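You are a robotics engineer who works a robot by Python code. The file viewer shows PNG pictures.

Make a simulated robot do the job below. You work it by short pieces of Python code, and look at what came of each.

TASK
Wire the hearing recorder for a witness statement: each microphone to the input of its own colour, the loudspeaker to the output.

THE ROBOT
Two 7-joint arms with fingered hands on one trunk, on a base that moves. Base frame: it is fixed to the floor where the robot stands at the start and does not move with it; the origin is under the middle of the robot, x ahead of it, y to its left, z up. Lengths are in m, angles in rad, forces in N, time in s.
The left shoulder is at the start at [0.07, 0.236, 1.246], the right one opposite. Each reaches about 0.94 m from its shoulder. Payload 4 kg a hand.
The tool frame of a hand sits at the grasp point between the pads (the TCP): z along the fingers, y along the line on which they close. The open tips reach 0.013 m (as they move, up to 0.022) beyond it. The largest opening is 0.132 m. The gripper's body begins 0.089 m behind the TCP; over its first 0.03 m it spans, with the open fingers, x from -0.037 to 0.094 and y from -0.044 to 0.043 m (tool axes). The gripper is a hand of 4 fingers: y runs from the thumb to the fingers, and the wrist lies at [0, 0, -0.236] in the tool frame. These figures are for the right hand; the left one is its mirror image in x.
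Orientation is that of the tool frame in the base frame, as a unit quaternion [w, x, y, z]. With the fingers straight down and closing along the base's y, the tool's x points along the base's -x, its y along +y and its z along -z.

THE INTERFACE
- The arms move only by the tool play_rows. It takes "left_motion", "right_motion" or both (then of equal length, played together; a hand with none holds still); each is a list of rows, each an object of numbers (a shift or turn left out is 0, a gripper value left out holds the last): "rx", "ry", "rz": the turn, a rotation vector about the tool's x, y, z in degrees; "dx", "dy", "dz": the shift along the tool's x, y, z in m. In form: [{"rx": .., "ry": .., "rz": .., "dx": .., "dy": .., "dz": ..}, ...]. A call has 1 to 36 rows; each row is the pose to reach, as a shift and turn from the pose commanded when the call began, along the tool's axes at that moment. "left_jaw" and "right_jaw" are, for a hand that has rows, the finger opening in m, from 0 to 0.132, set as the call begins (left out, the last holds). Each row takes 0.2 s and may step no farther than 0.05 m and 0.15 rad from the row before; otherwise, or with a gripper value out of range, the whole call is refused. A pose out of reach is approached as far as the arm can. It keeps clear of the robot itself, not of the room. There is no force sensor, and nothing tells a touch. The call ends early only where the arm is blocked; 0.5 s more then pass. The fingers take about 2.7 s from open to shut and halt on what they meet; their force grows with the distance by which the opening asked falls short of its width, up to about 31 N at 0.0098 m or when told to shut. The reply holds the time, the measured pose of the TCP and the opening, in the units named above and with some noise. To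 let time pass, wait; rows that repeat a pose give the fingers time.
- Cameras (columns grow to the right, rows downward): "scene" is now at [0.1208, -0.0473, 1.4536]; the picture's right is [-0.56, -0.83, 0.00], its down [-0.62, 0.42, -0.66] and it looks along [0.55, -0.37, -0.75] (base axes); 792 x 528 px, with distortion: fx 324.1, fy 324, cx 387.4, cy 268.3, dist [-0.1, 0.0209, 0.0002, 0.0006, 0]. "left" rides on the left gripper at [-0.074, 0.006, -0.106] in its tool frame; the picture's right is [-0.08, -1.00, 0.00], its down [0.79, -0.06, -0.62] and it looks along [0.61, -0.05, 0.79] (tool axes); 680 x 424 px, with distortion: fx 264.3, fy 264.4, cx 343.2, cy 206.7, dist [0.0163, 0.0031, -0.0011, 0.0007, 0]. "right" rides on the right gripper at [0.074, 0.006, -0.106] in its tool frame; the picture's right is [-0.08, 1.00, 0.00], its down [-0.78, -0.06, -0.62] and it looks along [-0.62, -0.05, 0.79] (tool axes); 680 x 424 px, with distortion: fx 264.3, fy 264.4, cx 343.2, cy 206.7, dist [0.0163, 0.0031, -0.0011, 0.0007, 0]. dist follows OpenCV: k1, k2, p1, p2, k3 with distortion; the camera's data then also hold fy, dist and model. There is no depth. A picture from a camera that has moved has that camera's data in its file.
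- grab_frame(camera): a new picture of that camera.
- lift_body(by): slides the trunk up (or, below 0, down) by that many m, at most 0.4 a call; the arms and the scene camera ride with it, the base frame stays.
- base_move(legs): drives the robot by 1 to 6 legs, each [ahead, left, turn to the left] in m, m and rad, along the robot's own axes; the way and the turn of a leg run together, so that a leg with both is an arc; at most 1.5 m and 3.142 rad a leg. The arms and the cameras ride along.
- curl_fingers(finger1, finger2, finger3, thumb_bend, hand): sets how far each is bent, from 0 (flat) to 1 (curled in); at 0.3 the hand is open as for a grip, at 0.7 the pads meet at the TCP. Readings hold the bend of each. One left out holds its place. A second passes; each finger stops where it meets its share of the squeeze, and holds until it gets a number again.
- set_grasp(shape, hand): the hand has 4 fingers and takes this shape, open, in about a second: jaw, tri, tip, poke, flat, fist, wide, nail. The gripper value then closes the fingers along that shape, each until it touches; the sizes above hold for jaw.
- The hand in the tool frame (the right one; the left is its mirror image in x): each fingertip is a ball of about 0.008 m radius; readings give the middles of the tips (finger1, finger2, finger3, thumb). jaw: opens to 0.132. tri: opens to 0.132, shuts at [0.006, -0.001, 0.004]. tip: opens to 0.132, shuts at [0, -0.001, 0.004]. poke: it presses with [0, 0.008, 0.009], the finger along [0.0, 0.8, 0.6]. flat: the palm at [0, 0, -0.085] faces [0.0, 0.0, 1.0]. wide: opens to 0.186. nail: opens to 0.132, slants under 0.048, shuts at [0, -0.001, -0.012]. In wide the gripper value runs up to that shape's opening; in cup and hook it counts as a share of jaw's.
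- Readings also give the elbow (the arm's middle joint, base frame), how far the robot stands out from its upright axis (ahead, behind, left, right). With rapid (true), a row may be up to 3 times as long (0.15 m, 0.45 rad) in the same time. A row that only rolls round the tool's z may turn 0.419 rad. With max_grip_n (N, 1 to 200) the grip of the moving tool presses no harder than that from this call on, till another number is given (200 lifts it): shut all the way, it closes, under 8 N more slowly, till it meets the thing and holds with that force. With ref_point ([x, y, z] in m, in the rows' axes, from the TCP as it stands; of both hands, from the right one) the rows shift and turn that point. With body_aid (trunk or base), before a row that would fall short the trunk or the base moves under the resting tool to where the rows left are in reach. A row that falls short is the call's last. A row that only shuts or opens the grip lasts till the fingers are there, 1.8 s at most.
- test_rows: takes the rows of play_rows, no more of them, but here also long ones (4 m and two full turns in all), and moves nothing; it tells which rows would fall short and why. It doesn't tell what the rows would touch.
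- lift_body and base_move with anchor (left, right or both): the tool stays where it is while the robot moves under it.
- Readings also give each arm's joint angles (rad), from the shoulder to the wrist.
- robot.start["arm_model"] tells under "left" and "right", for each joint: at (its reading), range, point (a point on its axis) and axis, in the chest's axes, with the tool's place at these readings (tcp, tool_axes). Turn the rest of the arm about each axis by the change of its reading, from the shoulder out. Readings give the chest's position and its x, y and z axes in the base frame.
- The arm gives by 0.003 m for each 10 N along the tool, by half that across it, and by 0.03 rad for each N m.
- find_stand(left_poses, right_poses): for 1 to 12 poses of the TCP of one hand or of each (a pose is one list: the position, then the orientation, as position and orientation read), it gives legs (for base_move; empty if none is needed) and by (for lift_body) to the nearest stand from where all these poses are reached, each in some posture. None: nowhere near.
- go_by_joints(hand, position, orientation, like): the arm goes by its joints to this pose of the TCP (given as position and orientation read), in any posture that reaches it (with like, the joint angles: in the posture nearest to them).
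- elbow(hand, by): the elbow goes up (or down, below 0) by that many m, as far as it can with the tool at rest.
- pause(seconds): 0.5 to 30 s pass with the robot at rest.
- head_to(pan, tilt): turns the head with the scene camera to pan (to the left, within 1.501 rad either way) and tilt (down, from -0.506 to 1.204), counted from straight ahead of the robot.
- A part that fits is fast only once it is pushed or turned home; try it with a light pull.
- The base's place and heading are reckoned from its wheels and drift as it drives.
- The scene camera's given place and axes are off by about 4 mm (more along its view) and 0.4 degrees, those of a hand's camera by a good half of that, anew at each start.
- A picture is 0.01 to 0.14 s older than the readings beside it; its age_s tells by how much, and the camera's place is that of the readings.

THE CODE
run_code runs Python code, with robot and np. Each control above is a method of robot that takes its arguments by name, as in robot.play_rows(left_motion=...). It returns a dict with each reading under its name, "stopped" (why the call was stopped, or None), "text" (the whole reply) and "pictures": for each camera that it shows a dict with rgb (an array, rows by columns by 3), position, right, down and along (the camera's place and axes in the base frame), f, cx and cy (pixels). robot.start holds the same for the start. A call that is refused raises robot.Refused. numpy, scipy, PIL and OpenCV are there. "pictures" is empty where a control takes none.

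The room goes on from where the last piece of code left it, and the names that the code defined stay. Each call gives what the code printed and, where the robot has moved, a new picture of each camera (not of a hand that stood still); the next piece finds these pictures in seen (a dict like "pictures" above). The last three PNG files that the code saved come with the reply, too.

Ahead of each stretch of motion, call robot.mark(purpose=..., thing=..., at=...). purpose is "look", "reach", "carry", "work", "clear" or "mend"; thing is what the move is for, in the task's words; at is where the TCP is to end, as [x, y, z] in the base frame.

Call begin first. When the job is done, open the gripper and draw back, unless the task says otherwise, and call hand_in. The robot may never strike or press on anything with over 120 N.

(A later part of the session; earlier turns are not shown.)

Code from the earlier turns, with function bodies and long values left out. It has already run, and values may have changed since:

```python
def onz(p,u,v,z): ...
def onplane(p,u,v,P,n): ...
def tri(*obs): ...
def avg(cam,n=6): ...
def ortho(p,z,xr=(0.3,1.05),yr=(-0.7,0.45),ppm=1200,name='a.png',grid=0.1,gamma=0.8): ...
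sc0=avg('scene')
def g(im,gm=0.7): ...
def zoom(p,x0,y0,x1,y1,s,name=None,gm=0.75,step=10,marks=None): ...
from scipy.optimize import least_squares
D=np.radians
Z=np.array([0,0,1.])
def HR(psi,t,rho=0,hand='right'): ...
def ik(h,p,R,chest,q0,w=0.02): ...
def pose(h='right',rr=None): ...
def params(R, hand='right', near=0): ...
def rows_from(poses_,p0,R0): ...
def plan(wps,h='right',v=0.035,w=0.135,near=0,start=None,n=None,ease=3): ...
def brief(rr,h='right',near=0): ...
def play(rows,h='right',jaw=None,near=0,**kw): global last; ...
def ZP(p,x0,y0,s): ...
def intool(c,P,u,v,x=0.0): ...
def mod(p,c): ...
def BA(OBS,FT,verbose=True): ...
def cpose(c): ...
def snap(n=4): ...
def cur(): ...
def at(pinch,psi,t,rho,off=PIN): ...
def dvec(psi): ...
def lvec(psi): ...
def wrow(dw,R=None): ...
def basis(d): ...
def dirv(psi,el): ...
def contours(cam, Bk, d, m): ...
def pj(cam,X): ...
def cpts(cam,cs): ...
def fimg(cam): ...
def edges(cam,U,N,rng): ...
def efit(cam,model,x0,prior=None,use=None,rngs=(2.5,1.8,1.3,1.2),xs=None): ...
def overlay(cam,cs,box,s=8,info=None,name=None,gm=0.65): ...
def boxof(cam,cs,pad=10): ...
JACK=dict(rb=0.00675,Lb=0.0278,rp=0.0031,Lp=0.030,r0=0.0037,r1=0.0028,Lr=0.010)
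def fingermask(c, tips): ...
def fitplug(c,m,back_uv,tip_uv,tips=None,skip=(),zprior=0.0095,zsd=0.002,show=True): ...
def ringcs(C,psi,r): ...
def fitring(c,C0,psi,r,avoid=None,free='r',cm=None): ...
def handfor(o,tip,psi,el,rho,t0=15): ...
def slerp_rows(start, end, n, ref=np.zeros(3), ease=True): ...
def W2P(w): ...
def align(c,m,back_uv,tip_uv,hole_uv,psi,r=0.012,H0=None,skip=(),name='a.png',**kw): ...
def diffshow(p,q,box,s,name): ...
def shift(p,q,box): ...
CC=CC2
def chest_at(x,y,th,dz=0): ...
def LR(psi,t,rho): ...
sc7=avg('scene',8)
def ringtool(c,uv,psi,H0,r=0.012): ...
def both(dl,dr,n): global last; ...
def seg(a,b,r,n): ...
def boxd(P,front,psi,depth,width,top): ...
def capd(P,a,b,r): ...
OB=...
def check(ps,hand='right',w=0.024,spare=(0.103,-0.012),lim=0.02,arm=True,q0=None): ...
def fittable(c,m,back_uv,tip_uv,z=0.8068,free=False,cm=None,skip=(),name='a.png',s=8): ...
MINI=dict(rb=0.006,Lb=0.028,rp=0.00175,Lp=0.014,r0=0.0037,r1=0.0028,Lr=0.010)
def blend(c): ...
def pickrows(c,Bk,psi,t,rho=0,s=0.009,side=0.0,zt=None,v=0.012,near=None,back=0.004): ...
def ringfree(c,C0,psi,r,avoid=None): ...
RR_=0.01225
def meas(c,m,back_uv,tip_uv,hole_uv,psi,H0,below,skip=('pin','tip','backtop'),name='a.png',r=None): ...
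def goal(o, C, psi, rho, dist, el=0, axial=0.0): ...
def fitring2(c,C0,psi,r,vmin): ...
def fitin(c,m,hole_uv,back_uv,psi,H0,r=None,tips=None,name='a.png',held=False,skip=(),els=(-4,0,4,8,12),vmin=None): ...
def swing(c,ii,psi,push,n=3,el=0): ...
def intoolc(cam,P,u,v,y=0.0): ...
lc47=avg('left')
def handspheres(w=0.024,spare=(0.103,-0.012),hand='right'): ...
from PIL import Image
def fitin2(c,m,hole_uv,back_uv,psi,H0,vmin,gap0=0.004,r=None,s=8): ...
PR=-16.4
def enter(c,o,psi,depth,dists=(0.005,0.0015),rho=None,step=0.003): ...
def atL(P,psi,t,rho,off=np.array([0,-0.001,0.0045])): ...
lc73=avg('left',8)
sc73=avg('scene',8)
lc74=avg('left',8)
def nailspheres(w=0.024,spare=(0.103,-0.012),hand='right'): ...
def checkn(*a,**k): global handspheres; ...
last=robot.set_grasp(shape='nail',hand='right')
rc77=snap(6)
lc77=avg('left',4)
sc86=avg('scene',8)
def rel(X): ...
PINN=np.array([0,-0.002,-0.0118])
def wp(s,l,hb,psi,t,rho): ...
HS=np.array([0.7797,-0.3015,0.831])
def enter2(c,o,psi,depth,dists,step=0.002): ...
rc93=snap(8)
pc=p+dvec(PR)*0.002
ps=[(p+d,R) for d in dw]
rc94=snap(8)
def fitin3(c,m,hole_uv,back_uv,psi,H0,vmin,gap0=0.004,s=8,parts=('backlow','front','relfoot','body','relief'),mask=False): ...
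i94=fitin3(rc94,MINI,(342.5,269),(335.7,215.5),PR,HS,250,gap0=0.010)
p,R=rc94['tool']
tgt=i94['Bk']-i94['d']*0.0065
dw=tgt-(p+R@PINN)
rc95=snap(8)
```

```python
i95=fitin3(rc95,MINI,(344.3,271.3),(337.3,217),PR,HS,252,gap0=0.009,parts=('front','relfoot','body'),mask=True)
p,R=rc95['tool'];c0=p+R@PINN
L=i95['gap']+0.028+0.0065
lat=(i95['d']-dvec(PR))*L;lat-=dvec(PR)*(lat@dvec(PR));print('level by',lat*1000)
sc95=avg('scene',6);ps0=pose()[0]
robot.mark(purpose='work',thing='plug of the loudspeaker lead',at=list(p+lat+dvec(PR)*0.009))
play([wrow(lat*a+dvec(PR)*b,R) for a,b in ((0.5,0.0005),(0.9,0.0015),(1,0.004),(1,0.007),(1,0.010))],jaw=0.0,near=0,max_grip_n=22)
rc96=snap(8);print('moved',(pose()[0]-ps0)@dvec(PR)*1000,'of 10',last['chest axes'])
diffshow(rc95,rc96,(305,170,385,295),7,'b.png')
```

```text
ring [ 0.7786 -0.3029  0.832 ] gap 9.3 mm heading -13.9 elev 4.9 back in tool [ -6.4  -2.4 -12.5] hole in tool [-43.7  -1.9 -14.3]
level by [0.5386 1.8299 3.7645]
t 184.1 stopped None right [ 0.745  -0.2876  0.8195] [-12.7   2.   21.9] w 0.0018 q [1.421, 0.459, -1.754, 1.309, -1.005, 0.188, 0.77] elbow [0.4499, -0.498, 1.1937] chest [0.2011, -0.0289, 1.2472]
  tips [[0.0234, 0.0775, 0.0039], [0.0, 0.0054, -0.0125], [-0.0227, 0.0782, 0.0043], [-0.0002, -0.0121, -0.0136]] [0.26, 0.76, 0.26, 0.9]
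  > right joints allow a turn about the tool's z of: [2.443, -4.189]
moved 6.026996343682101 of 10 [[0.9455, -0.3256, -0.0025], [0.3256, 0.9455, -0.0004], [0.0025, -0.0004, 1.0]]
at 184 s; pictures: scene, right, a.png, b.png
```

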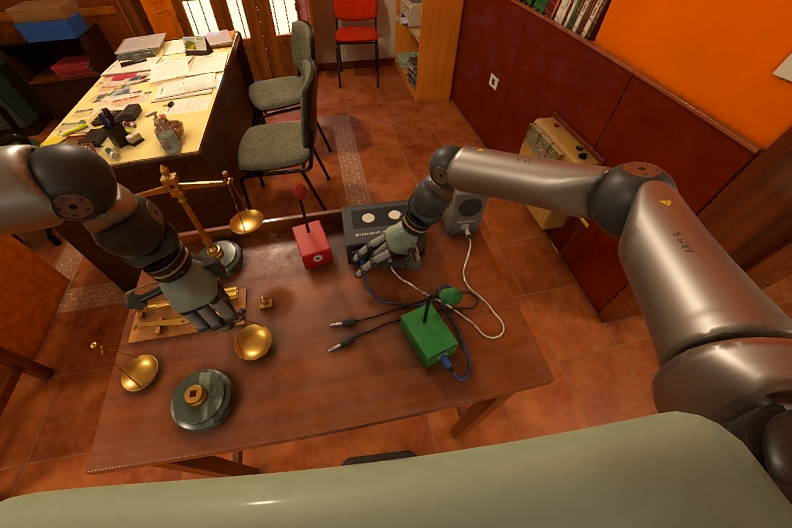

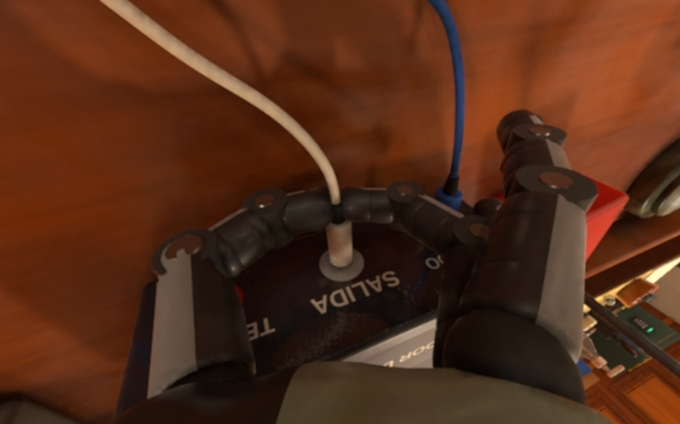

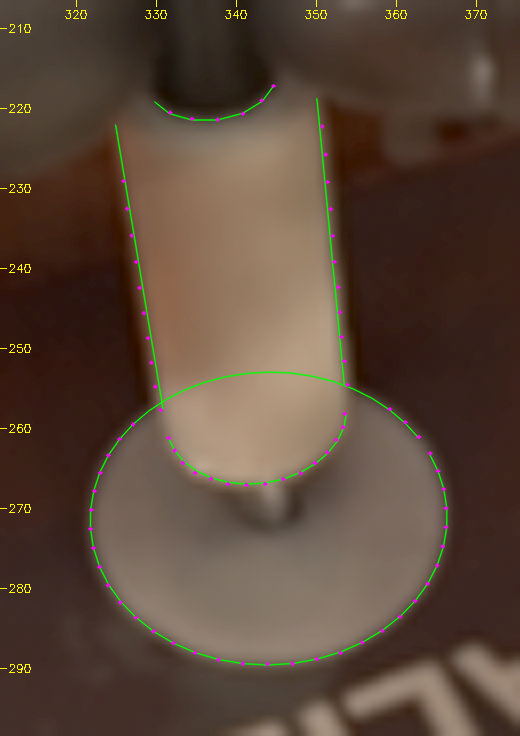

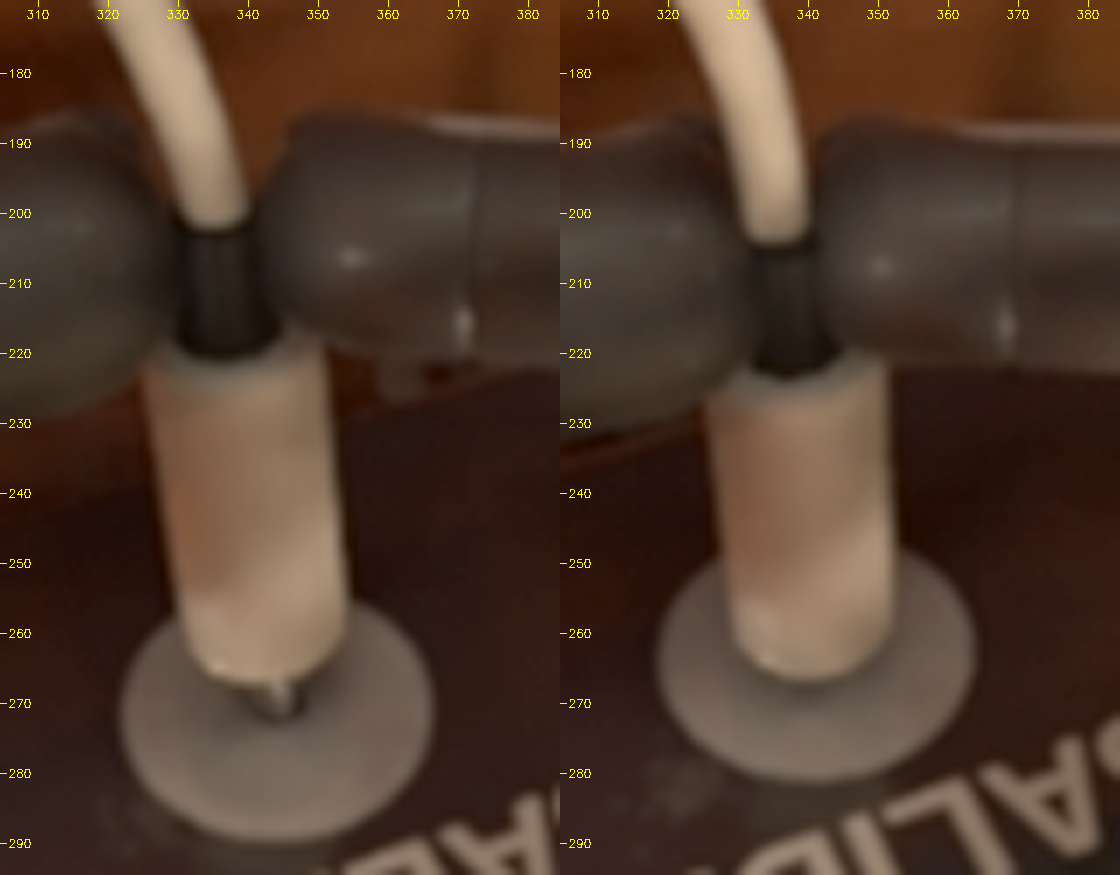

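```python
i96=fitin3(rc96,MINI,(341.3,263),(338,219.5),PR,HS,250,gap0=0.004,parts=('front','relfoot','body'),mask=True)
p,R=rc96['tool'];p1=pose()[0]
play([wrow(dvec(PR)*b,R) for b in (0.002,0.004)],near=0)
rc97=snap(8);print('moved',(pose()[0]-p1)@dvec(PR)*1000,'total',(pose()[0]-ps0)@dvec(PR)*1000,'of 14',last['chest axes'])
diffshow(rc96,rc97,(305,170,385,295),7,'b.png')
i97=fitin3(rc97,MINI,(341.3,262),(338,219.5),PR,HS,250,gap0=0.003,parts=('front','relfoot','body'),mask=True)
```

```text
ring [ 0.7786 -0.3017  0.8327] gap 4.0 mm heading -14.6 elev -0.0 back in tool [ -6.6  -2.2 -13.5] hole in tool [-38.6  -3.2 -12.7]
t 184.9 stopped None right [ 0.7481 -0.2879  0.8186] [-12.8   2.   21.9] w 0.0019 q [1.421, 0.447, -1.756, 1.285, -1.007, 0.197, 0.761] elbow [0.4514, -0.4944, 1.1939] chest [0.2016, -0.029, 1.2471]
  tips [[0.0234, 0.0775, 0.0039], [0.0, 0.0054, -0.0125], [-0.0227, 0.0782, 0.0043], [-0.0002, -0.0121, -0.0136]] [0.26, 0.76, 0.26, 0.91]
  > right joints allow a turn about the tool's z of: [2.443, -4.189]
moved 3.0585757581270236 total 9.085572101809126 of 14 [[0.9456, -0.3254, -0.0028], [0.3254, 0.9456, -0.0004], [0.0028, -0.0005, 1.0]]
ring [ 0.7732 -0.3033  0.8382] gap 2.0 mm heading -17.4 elev 9.2 back in tool [  0.2  -1.9 -15.6] hole in tool [-29.5  -2.3 -19.9]
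at 185 s; pictures: scene, right, b.png, a.png
```

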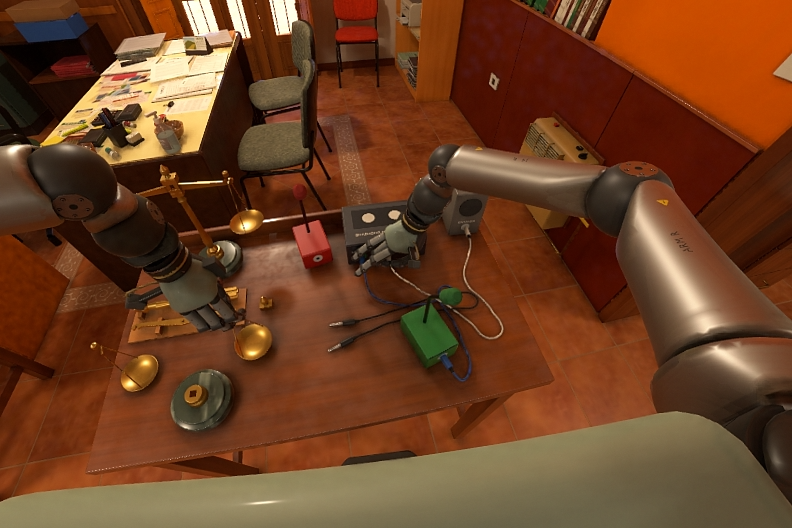

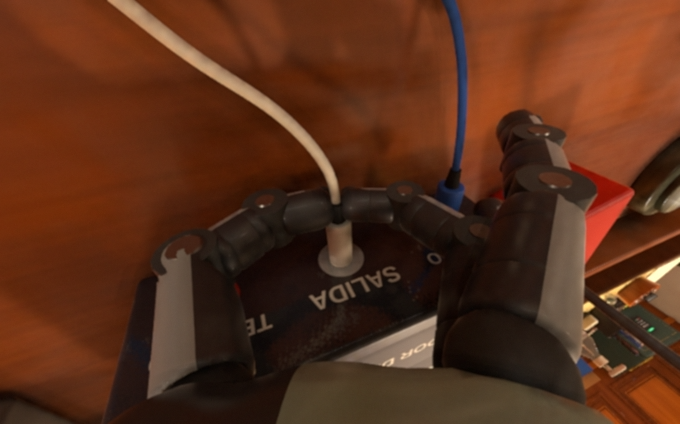

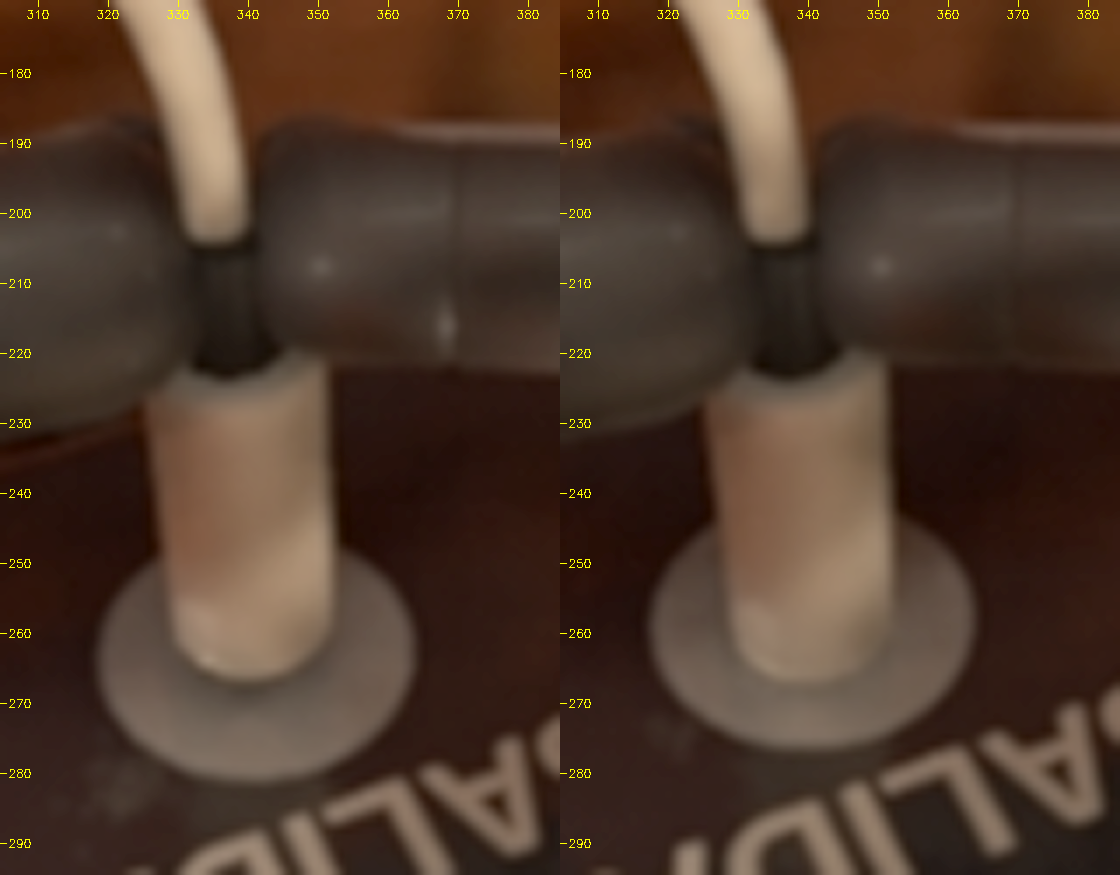

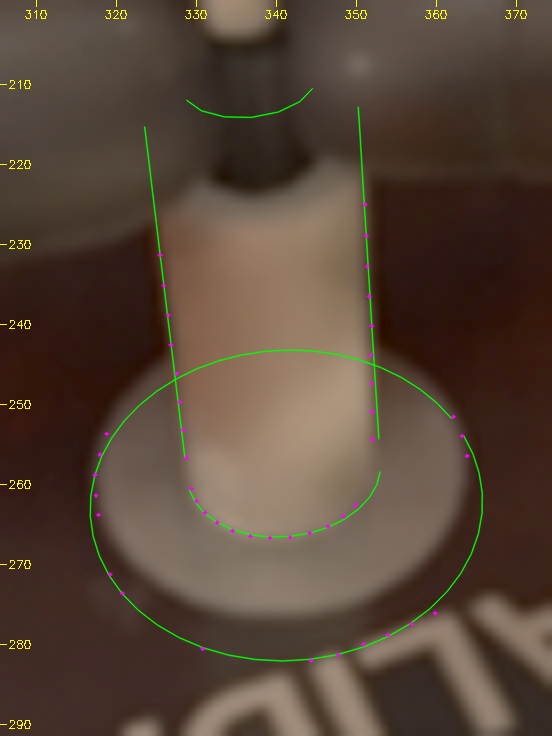

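```python
i97=fitin3(rc97,MINI,(340.7,258.3),(338,219.5),PR,HS,246,gap0=0.000,parts=('front','relfoot','body'),mask=True)
p,R=rc97['tool'];p1=pose()[0]
play([wrow(dvec(PR)*0.003,R)],near=0)
rc98=snap(8);sc98=avg('scene',8);print('moved',(pose()[0]-p1)@dvec(PR)*1000,'total',(pose()[0]-ps0)@dvec(PR)*1000,'of 17',last['chest axes'])
print('ring shift',shift(rc97,rc98,(305,268,400,312)),'plug',shift(rc97,rc98,(326,215,352,262)))
i98=fitin3(rc98,MINI,(340.7,258.3),(338,219.5),PR,HS,246,gap0=0.000,parts=('front','relfoot','body'),mask=True)
ortho(sc98,0.805,(0.42,0.9),(-0.6,-0.03),2200,'b.png',0.05,0.7);
```

```text
ring [ 0.7782 -0.3027  0.8319] gap -0.3 mm heading -15.3 elev -0.1 back in tool [ -6.4  -2.  -13.8] hole in tool [-34.1  -3.1 -13.3]
t 185.3 stopped None right [ 0.7483 -0.2881  0.8186] [-12.7   2.   21.9] w 0.0018 q [1.422, 0.443, -1.756, 1.276, -1.009, 0.202, 0.756] elbow [0.4526, -0.4924, 1.1898] chest [0.2007, -0.0288, 1.2471]
  tips [[0.0234, 0.0775, 0.0039], [0.0, 0.0054, -0.0125], [-0.0227, 0.0782, 0.0043], [-0.0002, -0.0121, -0.0136]] [0.26, 0.76, 0.26, 0.91]
  > right joints allow a turn about the tool's z of: [2.443, -4.189]
moved 0.2483310862765751 total 9.3339031880857 of 17 [[0.9456, -0.3254, -0.002], [0.3254, 0.9456, -0.0004], [0.002, -0.0003, 1.0]]
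ring shift [ 0.08 -0.09] plug [ 0.09 -0.  ]
ring [ 0.7781 -0.3028  0.832 ] gap -0.4 mm heading -15.1 elev 0.3 back in tool [ -6.1  -2.  -13.8] hole in tool [-33.7  -3.  -13.5]
at 185 s; pictures: scene, a.png, b.png
```

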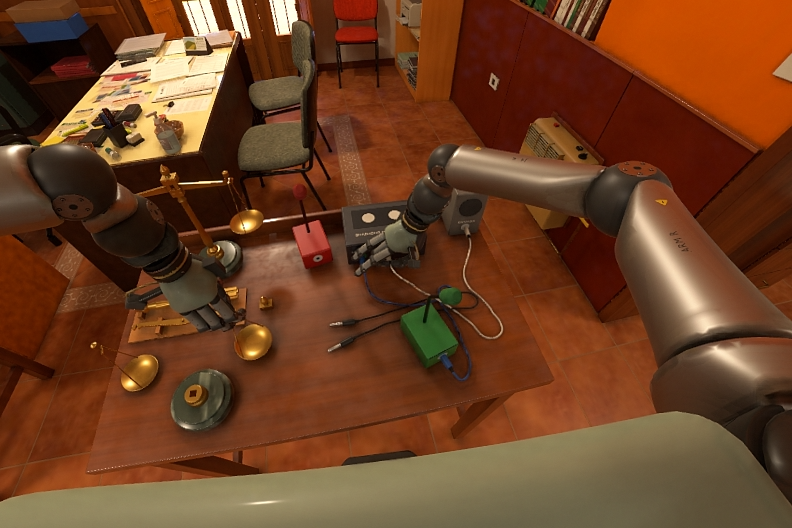

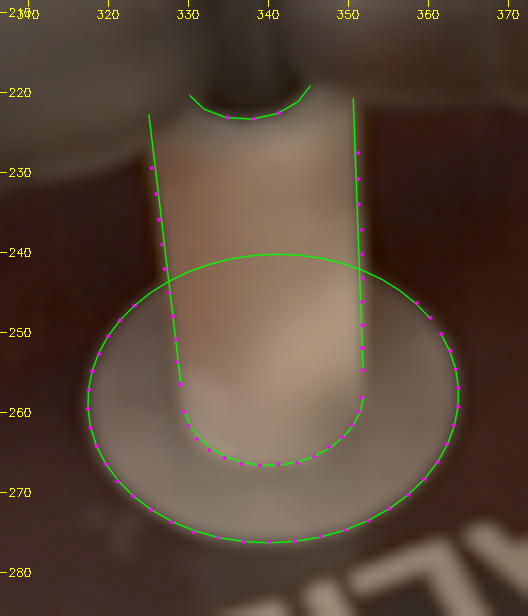

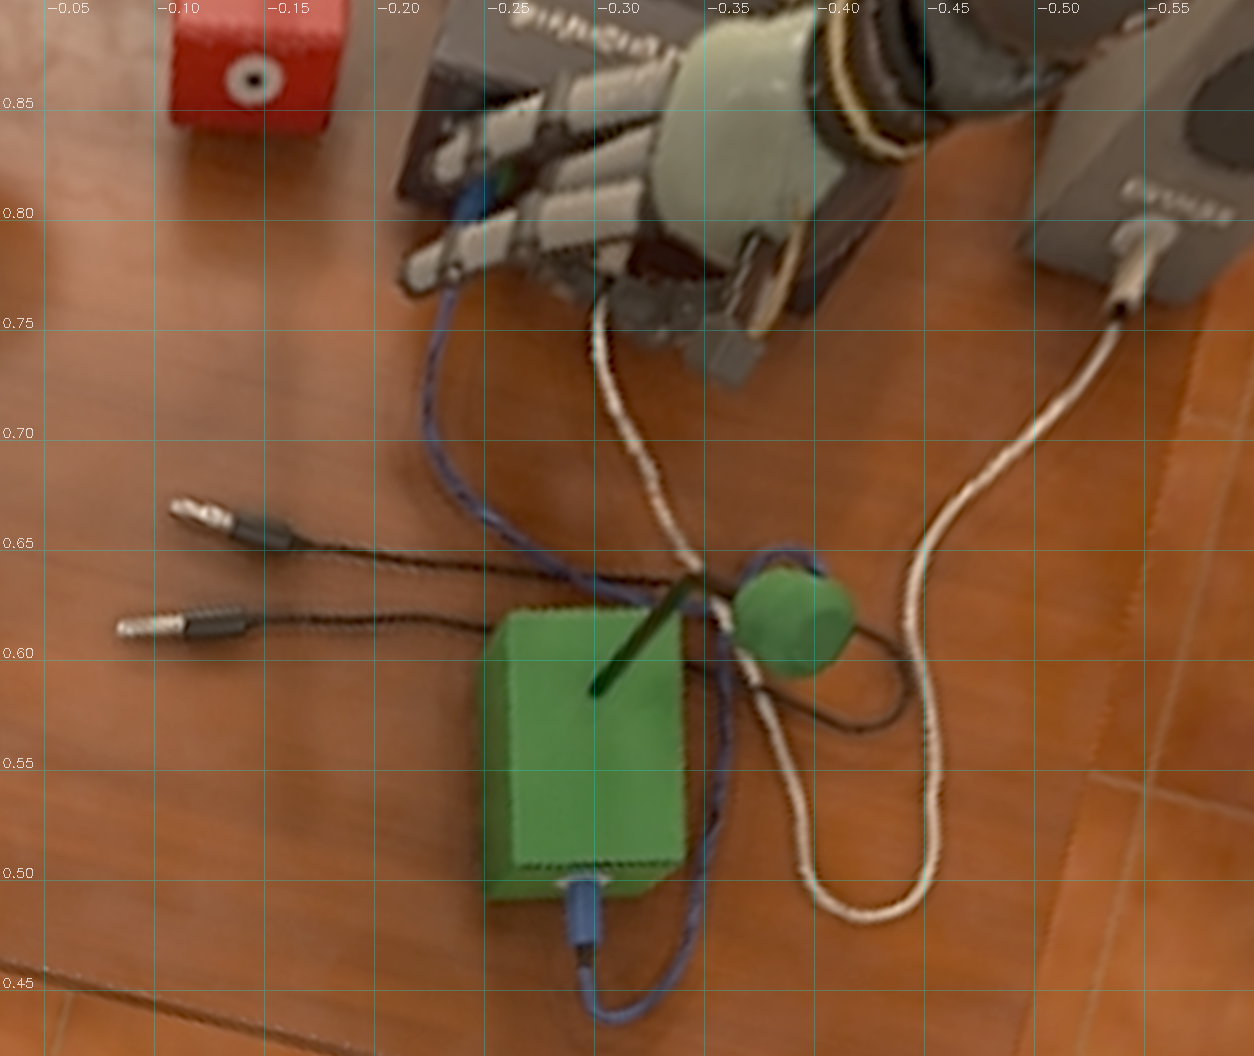

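```python
Image.fromarray(np.hstack([zoom(sc98,130,150,360,310,4),zoom(sc86,130,150,360,310,4)])).save('a.png')
print(sc0['position'],sc7['position'])
for n in ['sc0','sc5','sc6','sc7','sc73','lc73','lc74','lc77','lc7','lc47']:
    c=globals()[n];print(n,pj(c,np.array([[0.96,0.09,0.8],[0.96,0.09,1.05],[0.96,-0.15,0.8]])).round())
Image.fromarray(np.vstack([np.hstack([zoom(sc0,0,120,340,332,2),g(lc77['rgb'],0.75)]),np.hstack([g(lc74['rgb'],0.75),g(lc47['rgb'],0.75)])])).save('b.png')
zoom(sc73,90,140,360,310,5,'c.png');
```

```text
[ 0.1208 -0.0473  1.4536] [ 0.317  -0.0811  1.4428]
sc0 [[186. 258.]
 [139. 186.]
 [264. 227.]]
sc5 [[185. 258.]
 [139. 185.]
 [263. 226.]]
sc6 [[185. 258.]
 [139. 184.]
 [263. 226.]]
sc7 [[220. 263.]
 [171. 186.]
 [307. 233.]]
sc73 [[221. 264.]
 [172. 188.]
 [308. 234.]]
lc73 [[  879.  -539.]
 [-2699.  1669.]
 [  523.   109.]]
lc74 [[1191. -821.]
 [-502.  479.]
 [ 545.  131.]]
lc77 [[  713.    19.]
 [17800.  2526.]
 [  539.   223.]]
lc7 [[  -119.   -147.]
 [-61077. -21465.]
 [   138.   -272.]]
lc47 [[  671.  -148.]
 [10020. -3219.]
 [  546.   135.]]
at 185 s; pictures: a.png, b.png, c.png
```

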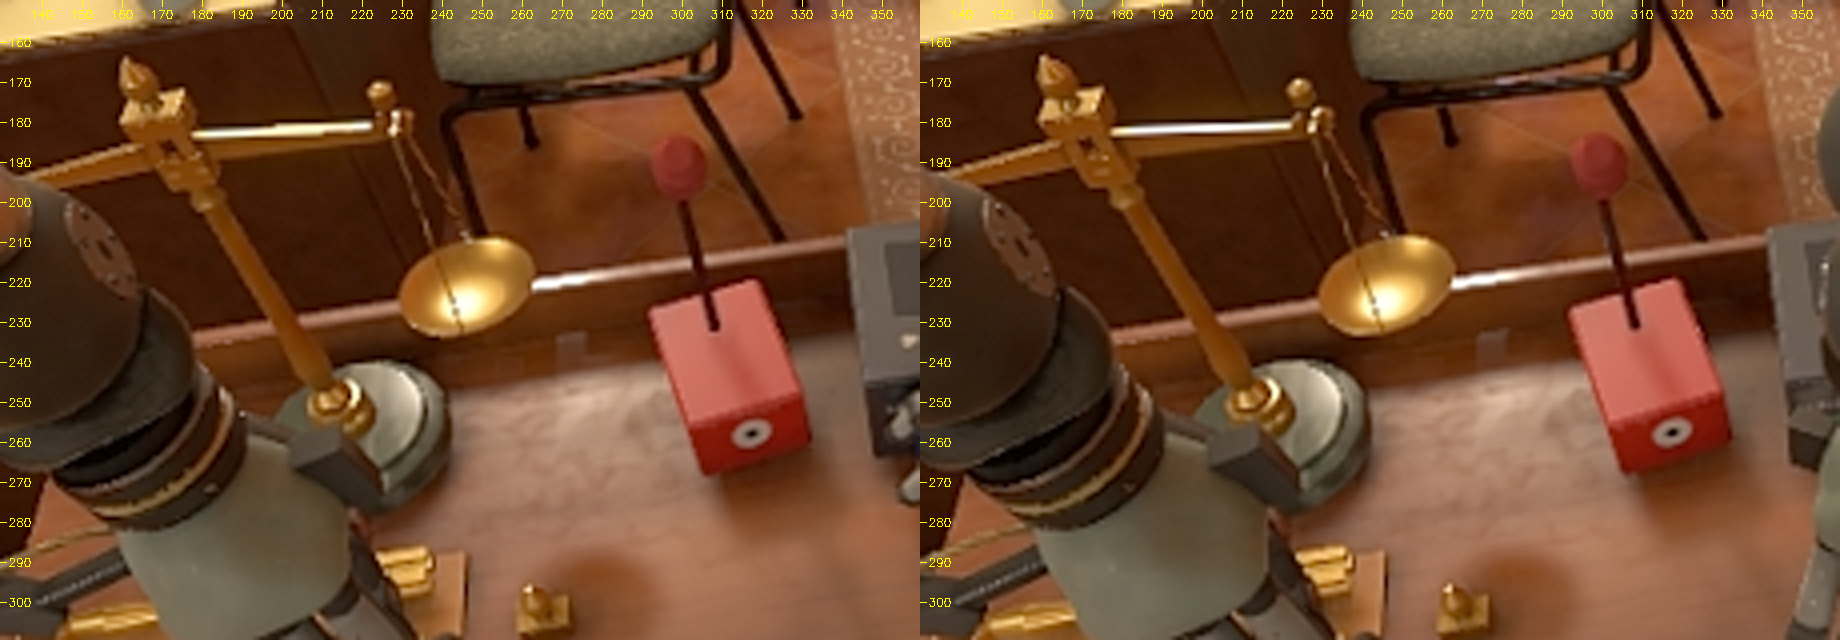

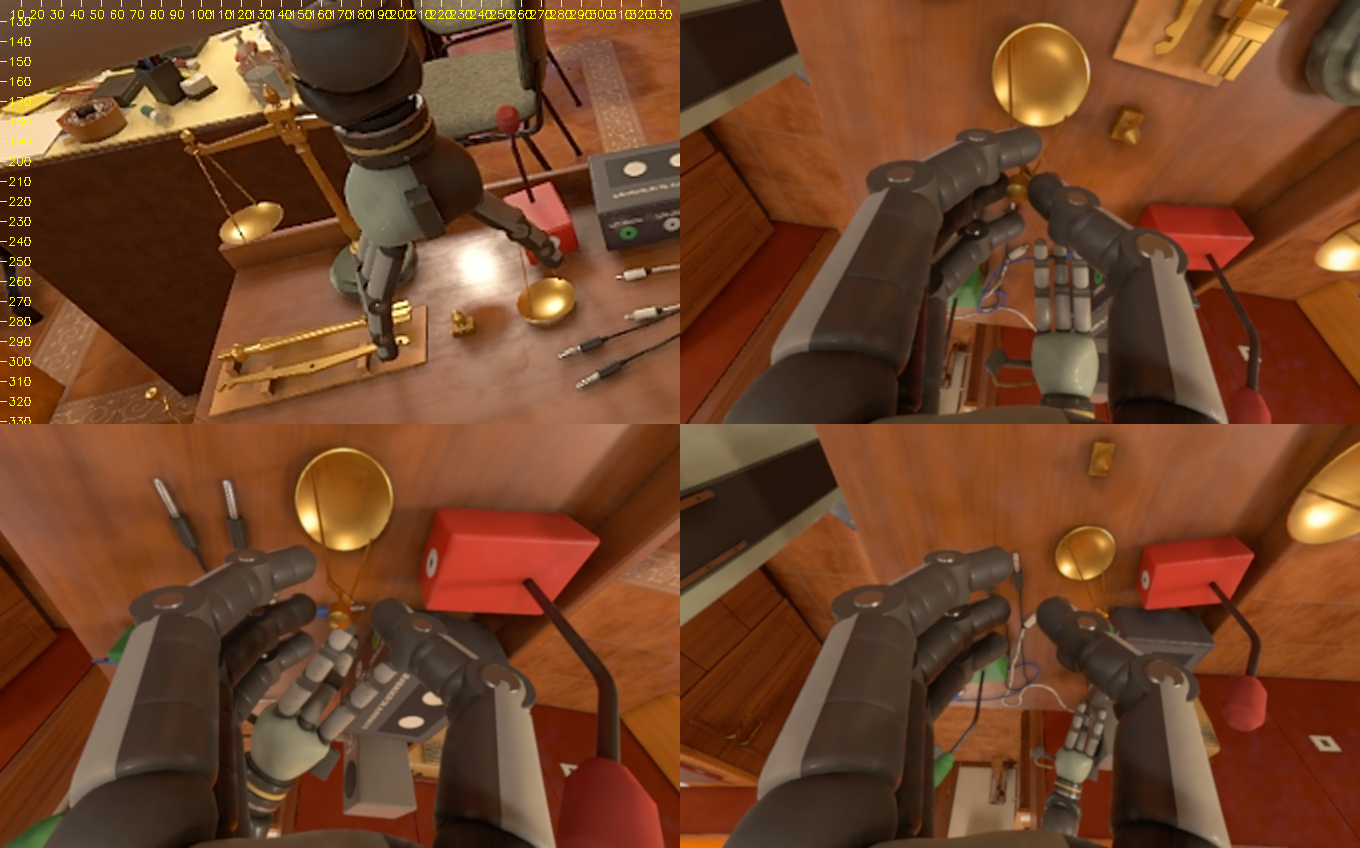

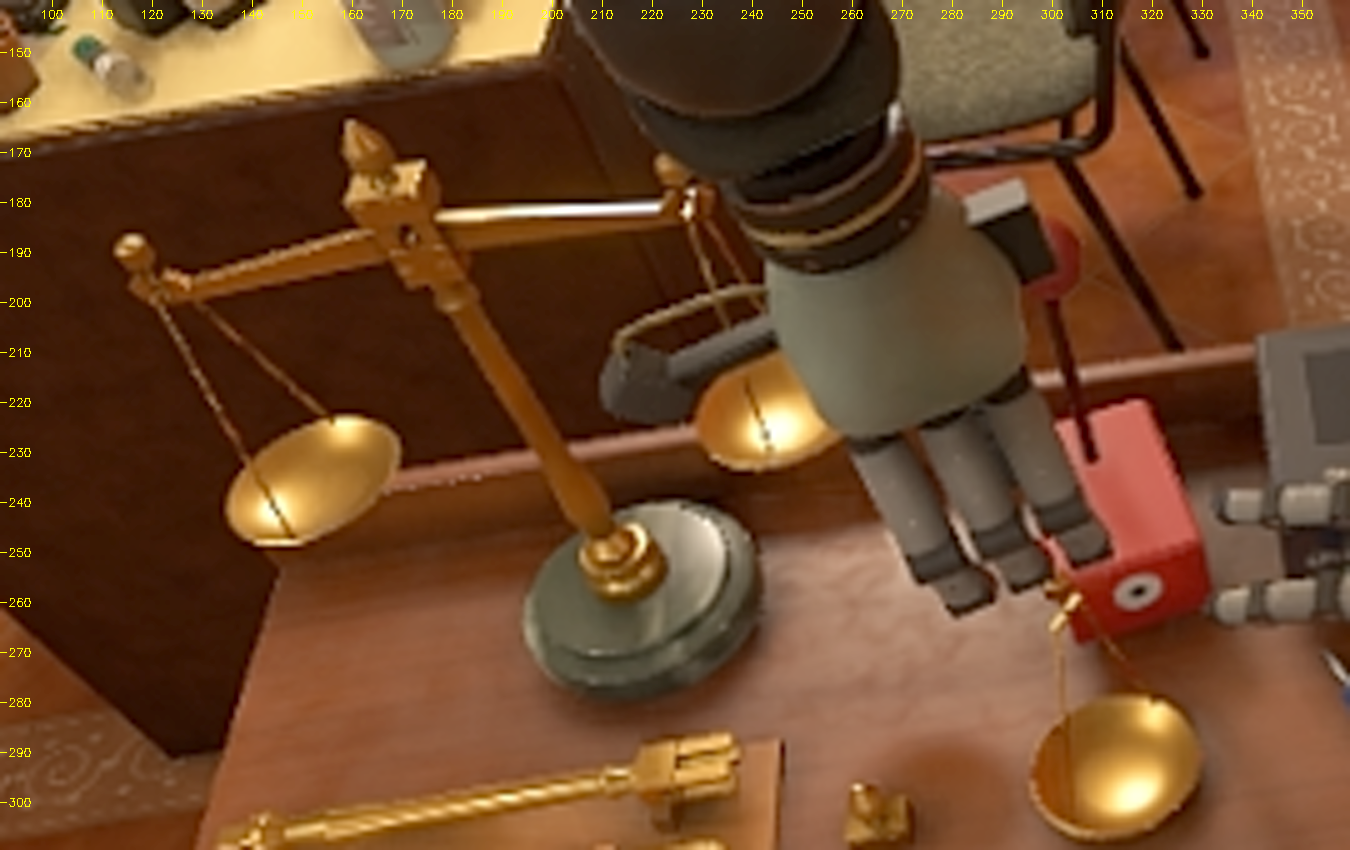

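```python
ims=[ortho(c,0.801,(0.8,1.08),(-0.32,0.04),1800,None,0.02,0.55) for c in (sc86,lc73,lc47,rc77)]
Image.fromarray(np.vstack([np.hstack(ims[:2]),np.hstack(ims[2:])])).save('a.png')
print('foot',[onz(sc86,u,v,0.801).round(4) for u,v in [(255,244.5),(285,241.3),(337,235.3)]],[onz(sc73,u,v,0.801).round(4) for u,v in [(150,252.5),(190,248.5)]])
print('scale pan',tri((sc86,246.3,220.5),(lc47,660,60)))
print('column top',tri((sc7,161,163),(sc0,131,163)))
print('base',onz(sc73,219,262,0.812))
for z in (1.04,1.06,1.08): print(z,onz(sc86,224.5,172,z),onz(sc73,116,189,z),onz(sc73,168,178,z))
```

```text
foot [array([ 0.9859, -0.0065,  0.801 ]), array([ 0.9605, -0.0838,  0.801 ]), array([ 0.9186, -0.2185,  0.801 ])] [array([1.0922, 0.2696, 0.801 ]), array([1.0543, 0.1614, 0.801 ])]
scale pan (array([ 0.9456, -0.0147,  0.9153]), [0.0057, 0.0057])
column top (array([0.9357, 0.0763, 1.1161]), [0.0002, 0.0002])
base [0.9574 0.0898 0.812 ]
1.04 [ 0.9776 -0.0138  1.04  ] [1.038 0.212 1.04 ] [1.019 0.102 1.04 ]
1.06 [ 0.9453 -0.0169  1.06  ] [1.0027 0.1977 1.06  ] [0.9847 0.0931 1.06  ]
1.08 [ 0.9129 -0.0201  1.08  ] [0.9675 0.1834 1.08  ] [0.9503 0.0842 1.08  ]
at 185 s; pictures: a.png
```

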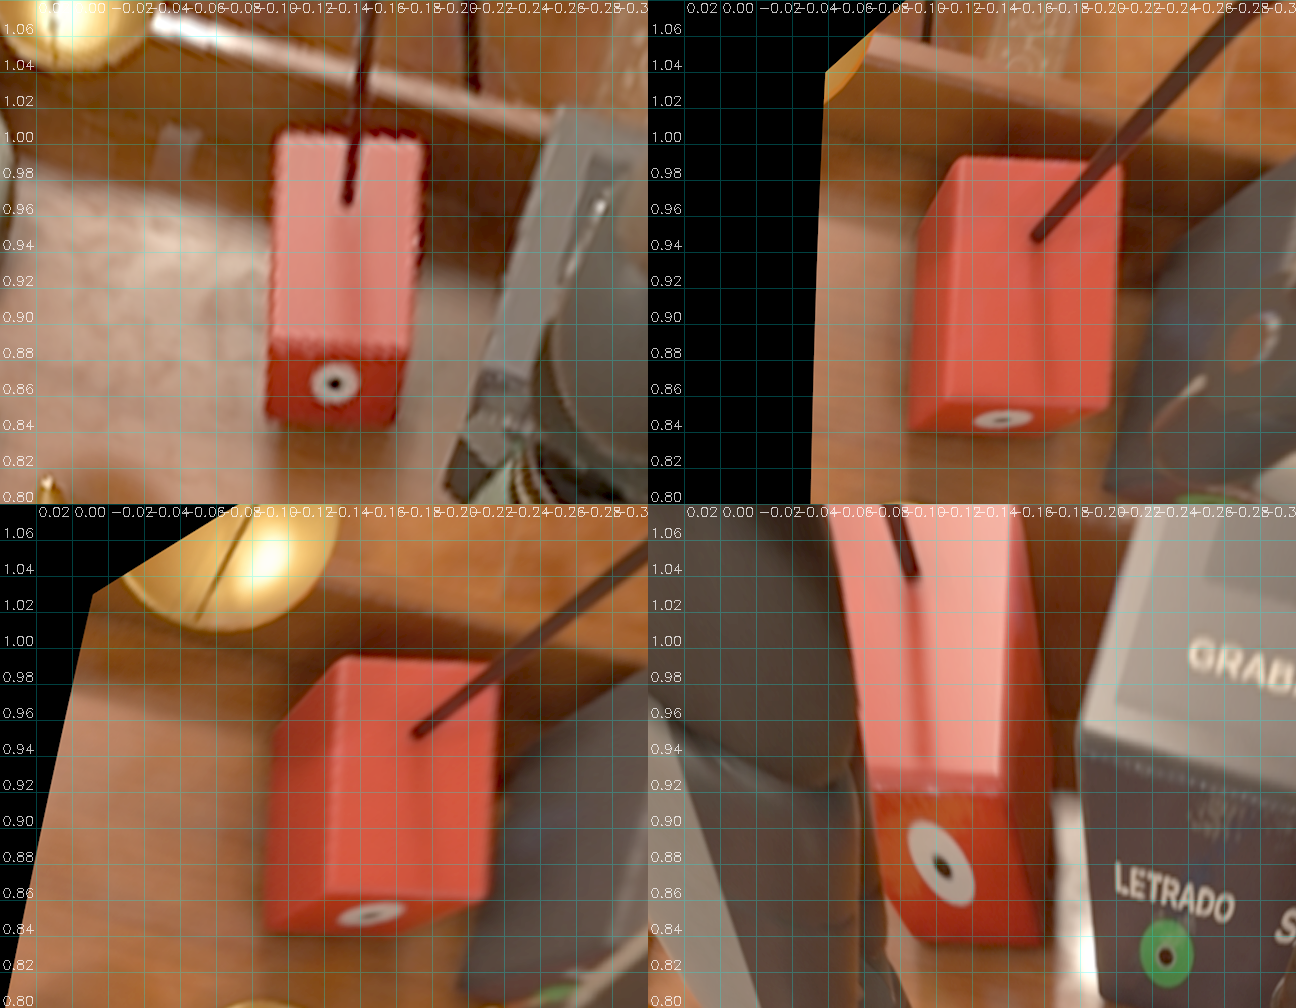

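```python
OB['wplug']=lambda P:capd(P,np.array([0.7783,-0.3025,0.831]),np.array([0.7783,-0.3025,0.831])-0.028*dvec(PR),0.006)
OB['span']=lambda P:np.minimum(np.linalg.norm(np.maximum(np.c_[np.hypot(P[:,0]-0.946,P[:,1]+0.015)-0.04,np.abs(P[:,2]-0.91)-0.012],0),axis=1),capd(P,(0.946,-0.015,0.92),(0.945,-0.017,1.06),0.025))
OB['heldpan']=lambda P:np.minimum(capd(P,(0.68,0.058,0.83),(0.68,0.058,0.87),0.04),capd(P,(0.68,0.068,0.96),(0.68,0.10,1.2),0.06))
sc99=sc98
Bf=onz(sc99,355.5,321.7,0.808);Tf=onz(sc99,329.5,325,0.805);print(Bf,Tf)
zoom(sc99,320,305,375,360,14,'b.png',marks=[(355.5,321.7),(329.5,325)])
psf=np.degrees(np.arctan2(*(Tf-Bf)[1::-1]));print(psf)
wpre=at(Bf+0.007*dvec(psf),psf+3,3,4,PINN);wpre[2]=0.836
p0,R0=pose();pc=p0+dvec(PR)*0.0075;a0=params(R0,near=0)
up=Z*np.cos(D(22))-lvec(PR)*np.sin(D(22))
un=(p0-dvec(PR)*0.001,R0)
rows1,ps=plan([list(p0-dvec(PR)*0.004+up*0.02)+list(a0),[0.722,-0.27,0.86,5,3,16],[0.68,-0.2,0.86,48,3,8],wpre],near=0,v=0.028,start=un,ease=2)
print(len(rows1));m=checkn(ps,w=0.022,lim=0.025)
if m>0.003 and 60<psf<90:
    robot.mark(purpose='clear',thing='plug of the loudspeaker lead',at=list(ps[1][0]))
    play(rows_from([un]*3,pc,R0),jaw=0.022,near=0)
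    robot.mark(purpose='reach',thing='plug of the red microphone lead',at=list(wpre[:3]))
    play(rows1,near=60)
    rc100=snap(8);sc100=avg('scene',8)
    zoom(rc100,260,60,480,240,5,'a.png',gm=0.6);
```

```text
[ 0.6504 -0.1628  0.808 ] [ 0.6694 -0.1079  0.805 ]
70.90511163813485
15
  near: [('finger', 'wplug', 5.1, 0), ('thumb', 'wplug', 8.3, 0), ('spare', 'rec', 11.3, 0), ('thumb', 'table', 18.1, 0), ('thumb', 'rec', 19.1, 0), ('body', 'rec', 21.6, 0)]
t 186.4 stopped None right [ 0.7469 -0.2865  0.8217] [-12.5   2.5  22. ] w 0.023 q [1.422, 0.457, -1.749, 1.306, -1.007, 0.187, 0.766] elbow [0.4514, -0.4981, 1.193] chest [0.203, -0.0288, 1.247]
  tips [[0.0234, 0.1028, -0.012], [-0.0003, 0.0193, -0.0118], [-0.023, 0.1012, -0.011], [-0.0007, -0.0214, -0.0127]] [0.01, 0.69, 0.02, 0.52]
  > right joints allow a turn about the tool's z of: [2.443, -4.189]
t 189.8 stopped None right [ 0.6488 -0.1531  0.8356] [74.1  2.9  3.7] w 0.0229 q [1.679, 0.089, -2.014, 1.616, -1.086, 0.155, -0.094] elbow [0.5159, -0.3888, 1.2705] chest [0.2033, -0.029, 1.2422]
  tips [[0.0229, 0.1033, -0.0133], [-0.0003, 0.0193, -0.0118], [-0.023, 0.1012, -0.011], [-0.0007, -0.0214, -0.0127]] [0.01, 0.69, 0.02, 0.52]
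  > right joints allow a turn about the tool's z of: [3.142, -3.142]
at 190 s; pictures: scene, right, b.png, a.png
```

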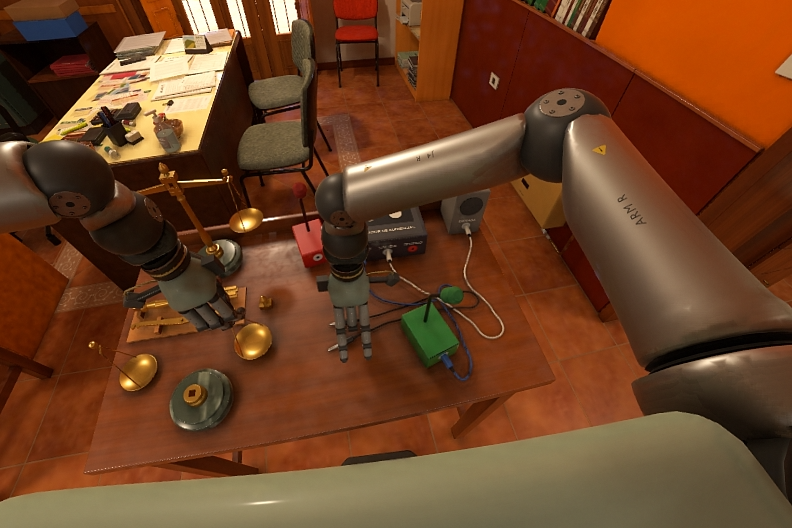

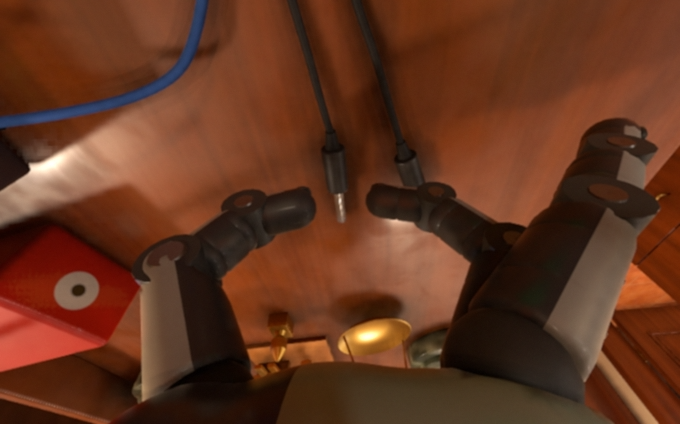

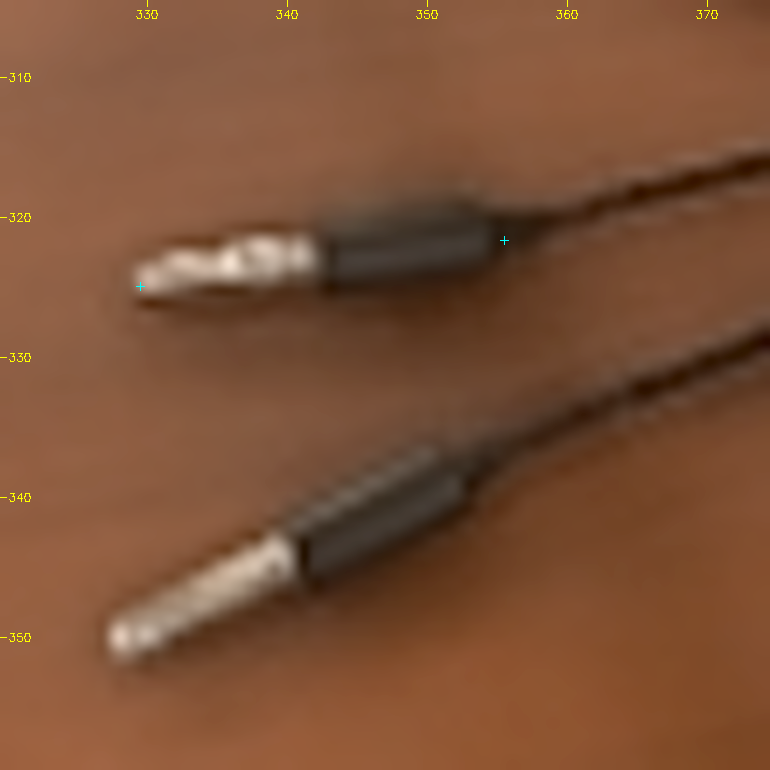

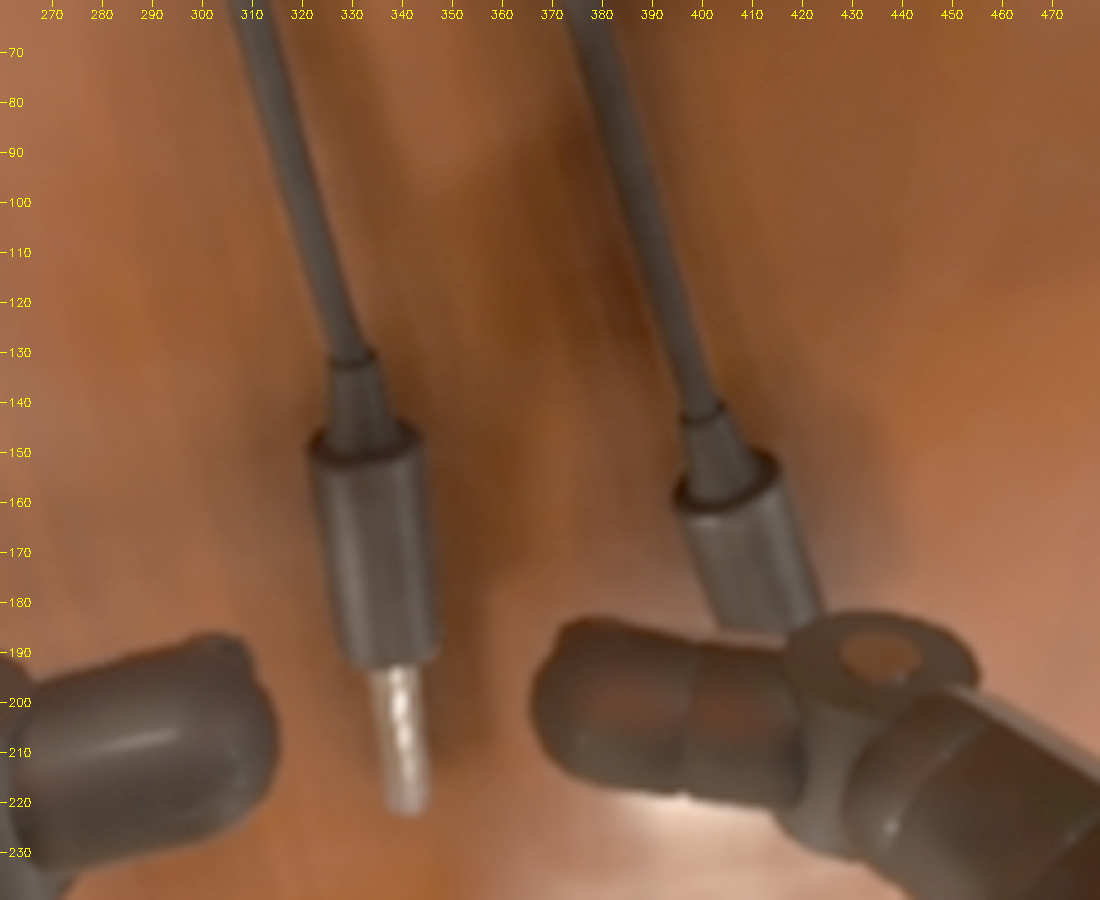

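```python
Bk,psb=fittable(rc100,JACK,(332.5,148),(341,219.5),free=True,name='a.png')
o=fitplug(rc100,JACK,(332.5,148),(341,219.5),tips=[[0,0,0],[0,0.019,-0.0118],[0,0,0],[0,-0.021,-0.0118]],zprior=0.0045+0.040,zsd=0.01);print(o['Bk'])
Bn,psn=fittable(rc100,JACK,(405,155.5),(424,226),name='b.png',skip=('tip','pin','front'))
X=Bn-Bk;print('near plug back: along %.1f left %.1f'%(X@dvec(psb)*1000,X@lvec(psb)*1000))
```

```text
dims [ 6.2844 27.5462  2.3234 29.8068  3.9067  2.6742  9.9829]
back [ 0.6476 -0.1613] heading 73.8
init [ 9.1124 -4.2481 27.8184] [0.1 2.7] | fit [ 6.9365 -4.8312 32.8946] [0.5 1.5] sd [0.3  0.06 0.57] [0.09 0.32] below,along [44.8602  5.7893]
 tip [ 0.6639 -0.1033  0.8037] heading 74.4 elev 1.4
[ 0.6483 -0.1589  0.8023]
back [ 0.611  -0.1406] heading 93.7
near plug back: along 9.6 left 40.9
at 190 s; pictures: a.png, b.png
```

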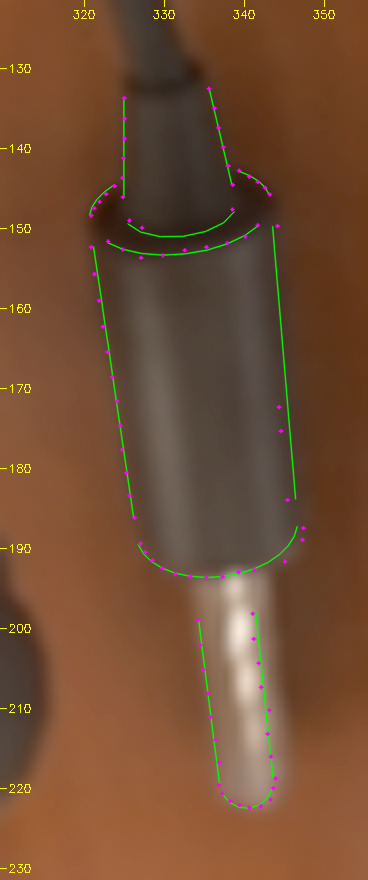

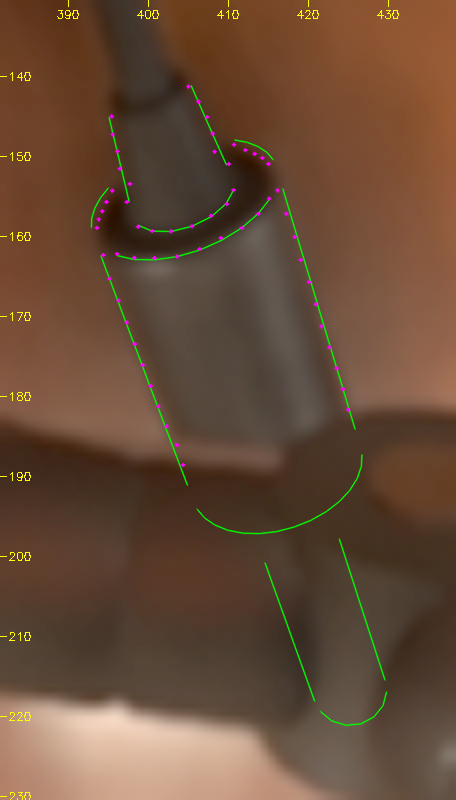

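```python
OB['bnear']=lambda P:capd(P,Bn+dvec(psn)*0.005,Bn+dvec(psn)*0.024,0.0068)
w1=wp(0.0075,0,0.0,psb+11,3,1.5);w0=list(w1);w0[2]+=0.018
rows,ps=plan([w0,w1],near=70,v=0.009,w=0.06,start=rc100['tool'],ease=2);print(len(rows),np.round(w1,4));checkn(ps,w=0.021,lim=0.01)
robot.mark(purpose='reach',thing='plug of the red microphone lead',at=list(w1[:3]))
play(rows,jaw=0.0195,near=70)
rc101=snap(8);print(rc101['tool'][0]-ps[-1][0])
zoom(rc101,280,140,460,280,6,'a.png',gm=0.6);
```

```text
8 [ 0.6475 -0.1532  0.7991 84.7932  3.      1.5   ]
  near: [('thumb', 'table', 0.3, 7), ('spare', 'table', 2.1, 7), ('finger', 'table', 2.2, 7), ('finger', 'bnear', 3.8, 7)]
t 191.9 stopped None right [ 0.65   -0.1534  0.801 ] [84.7  3.   1.4] w 0.0189 q [1.637, 0.061, -2.08, 1.588, -1.019, 0.093, -0.279] elbow [0.5215, -0.3796, 1.2503] chest [0.2033, -0.0289, 1.2422]
  tips [[0.0229, 0.1004, -0.009], [0.0005, 0.0171, -0.0107], [-0.0232, 0.1019, -0.0121], [-0.0005, -0.0194, -0.0119]] [0.03, 0.7, 0.02, 0.54]
  > right joints allow a turn about the tool's z of: [3.491, -2.967]
[ 0.0014 -0.0003  0.0016]
at 192 s; pictures: scene, right, a.png
```

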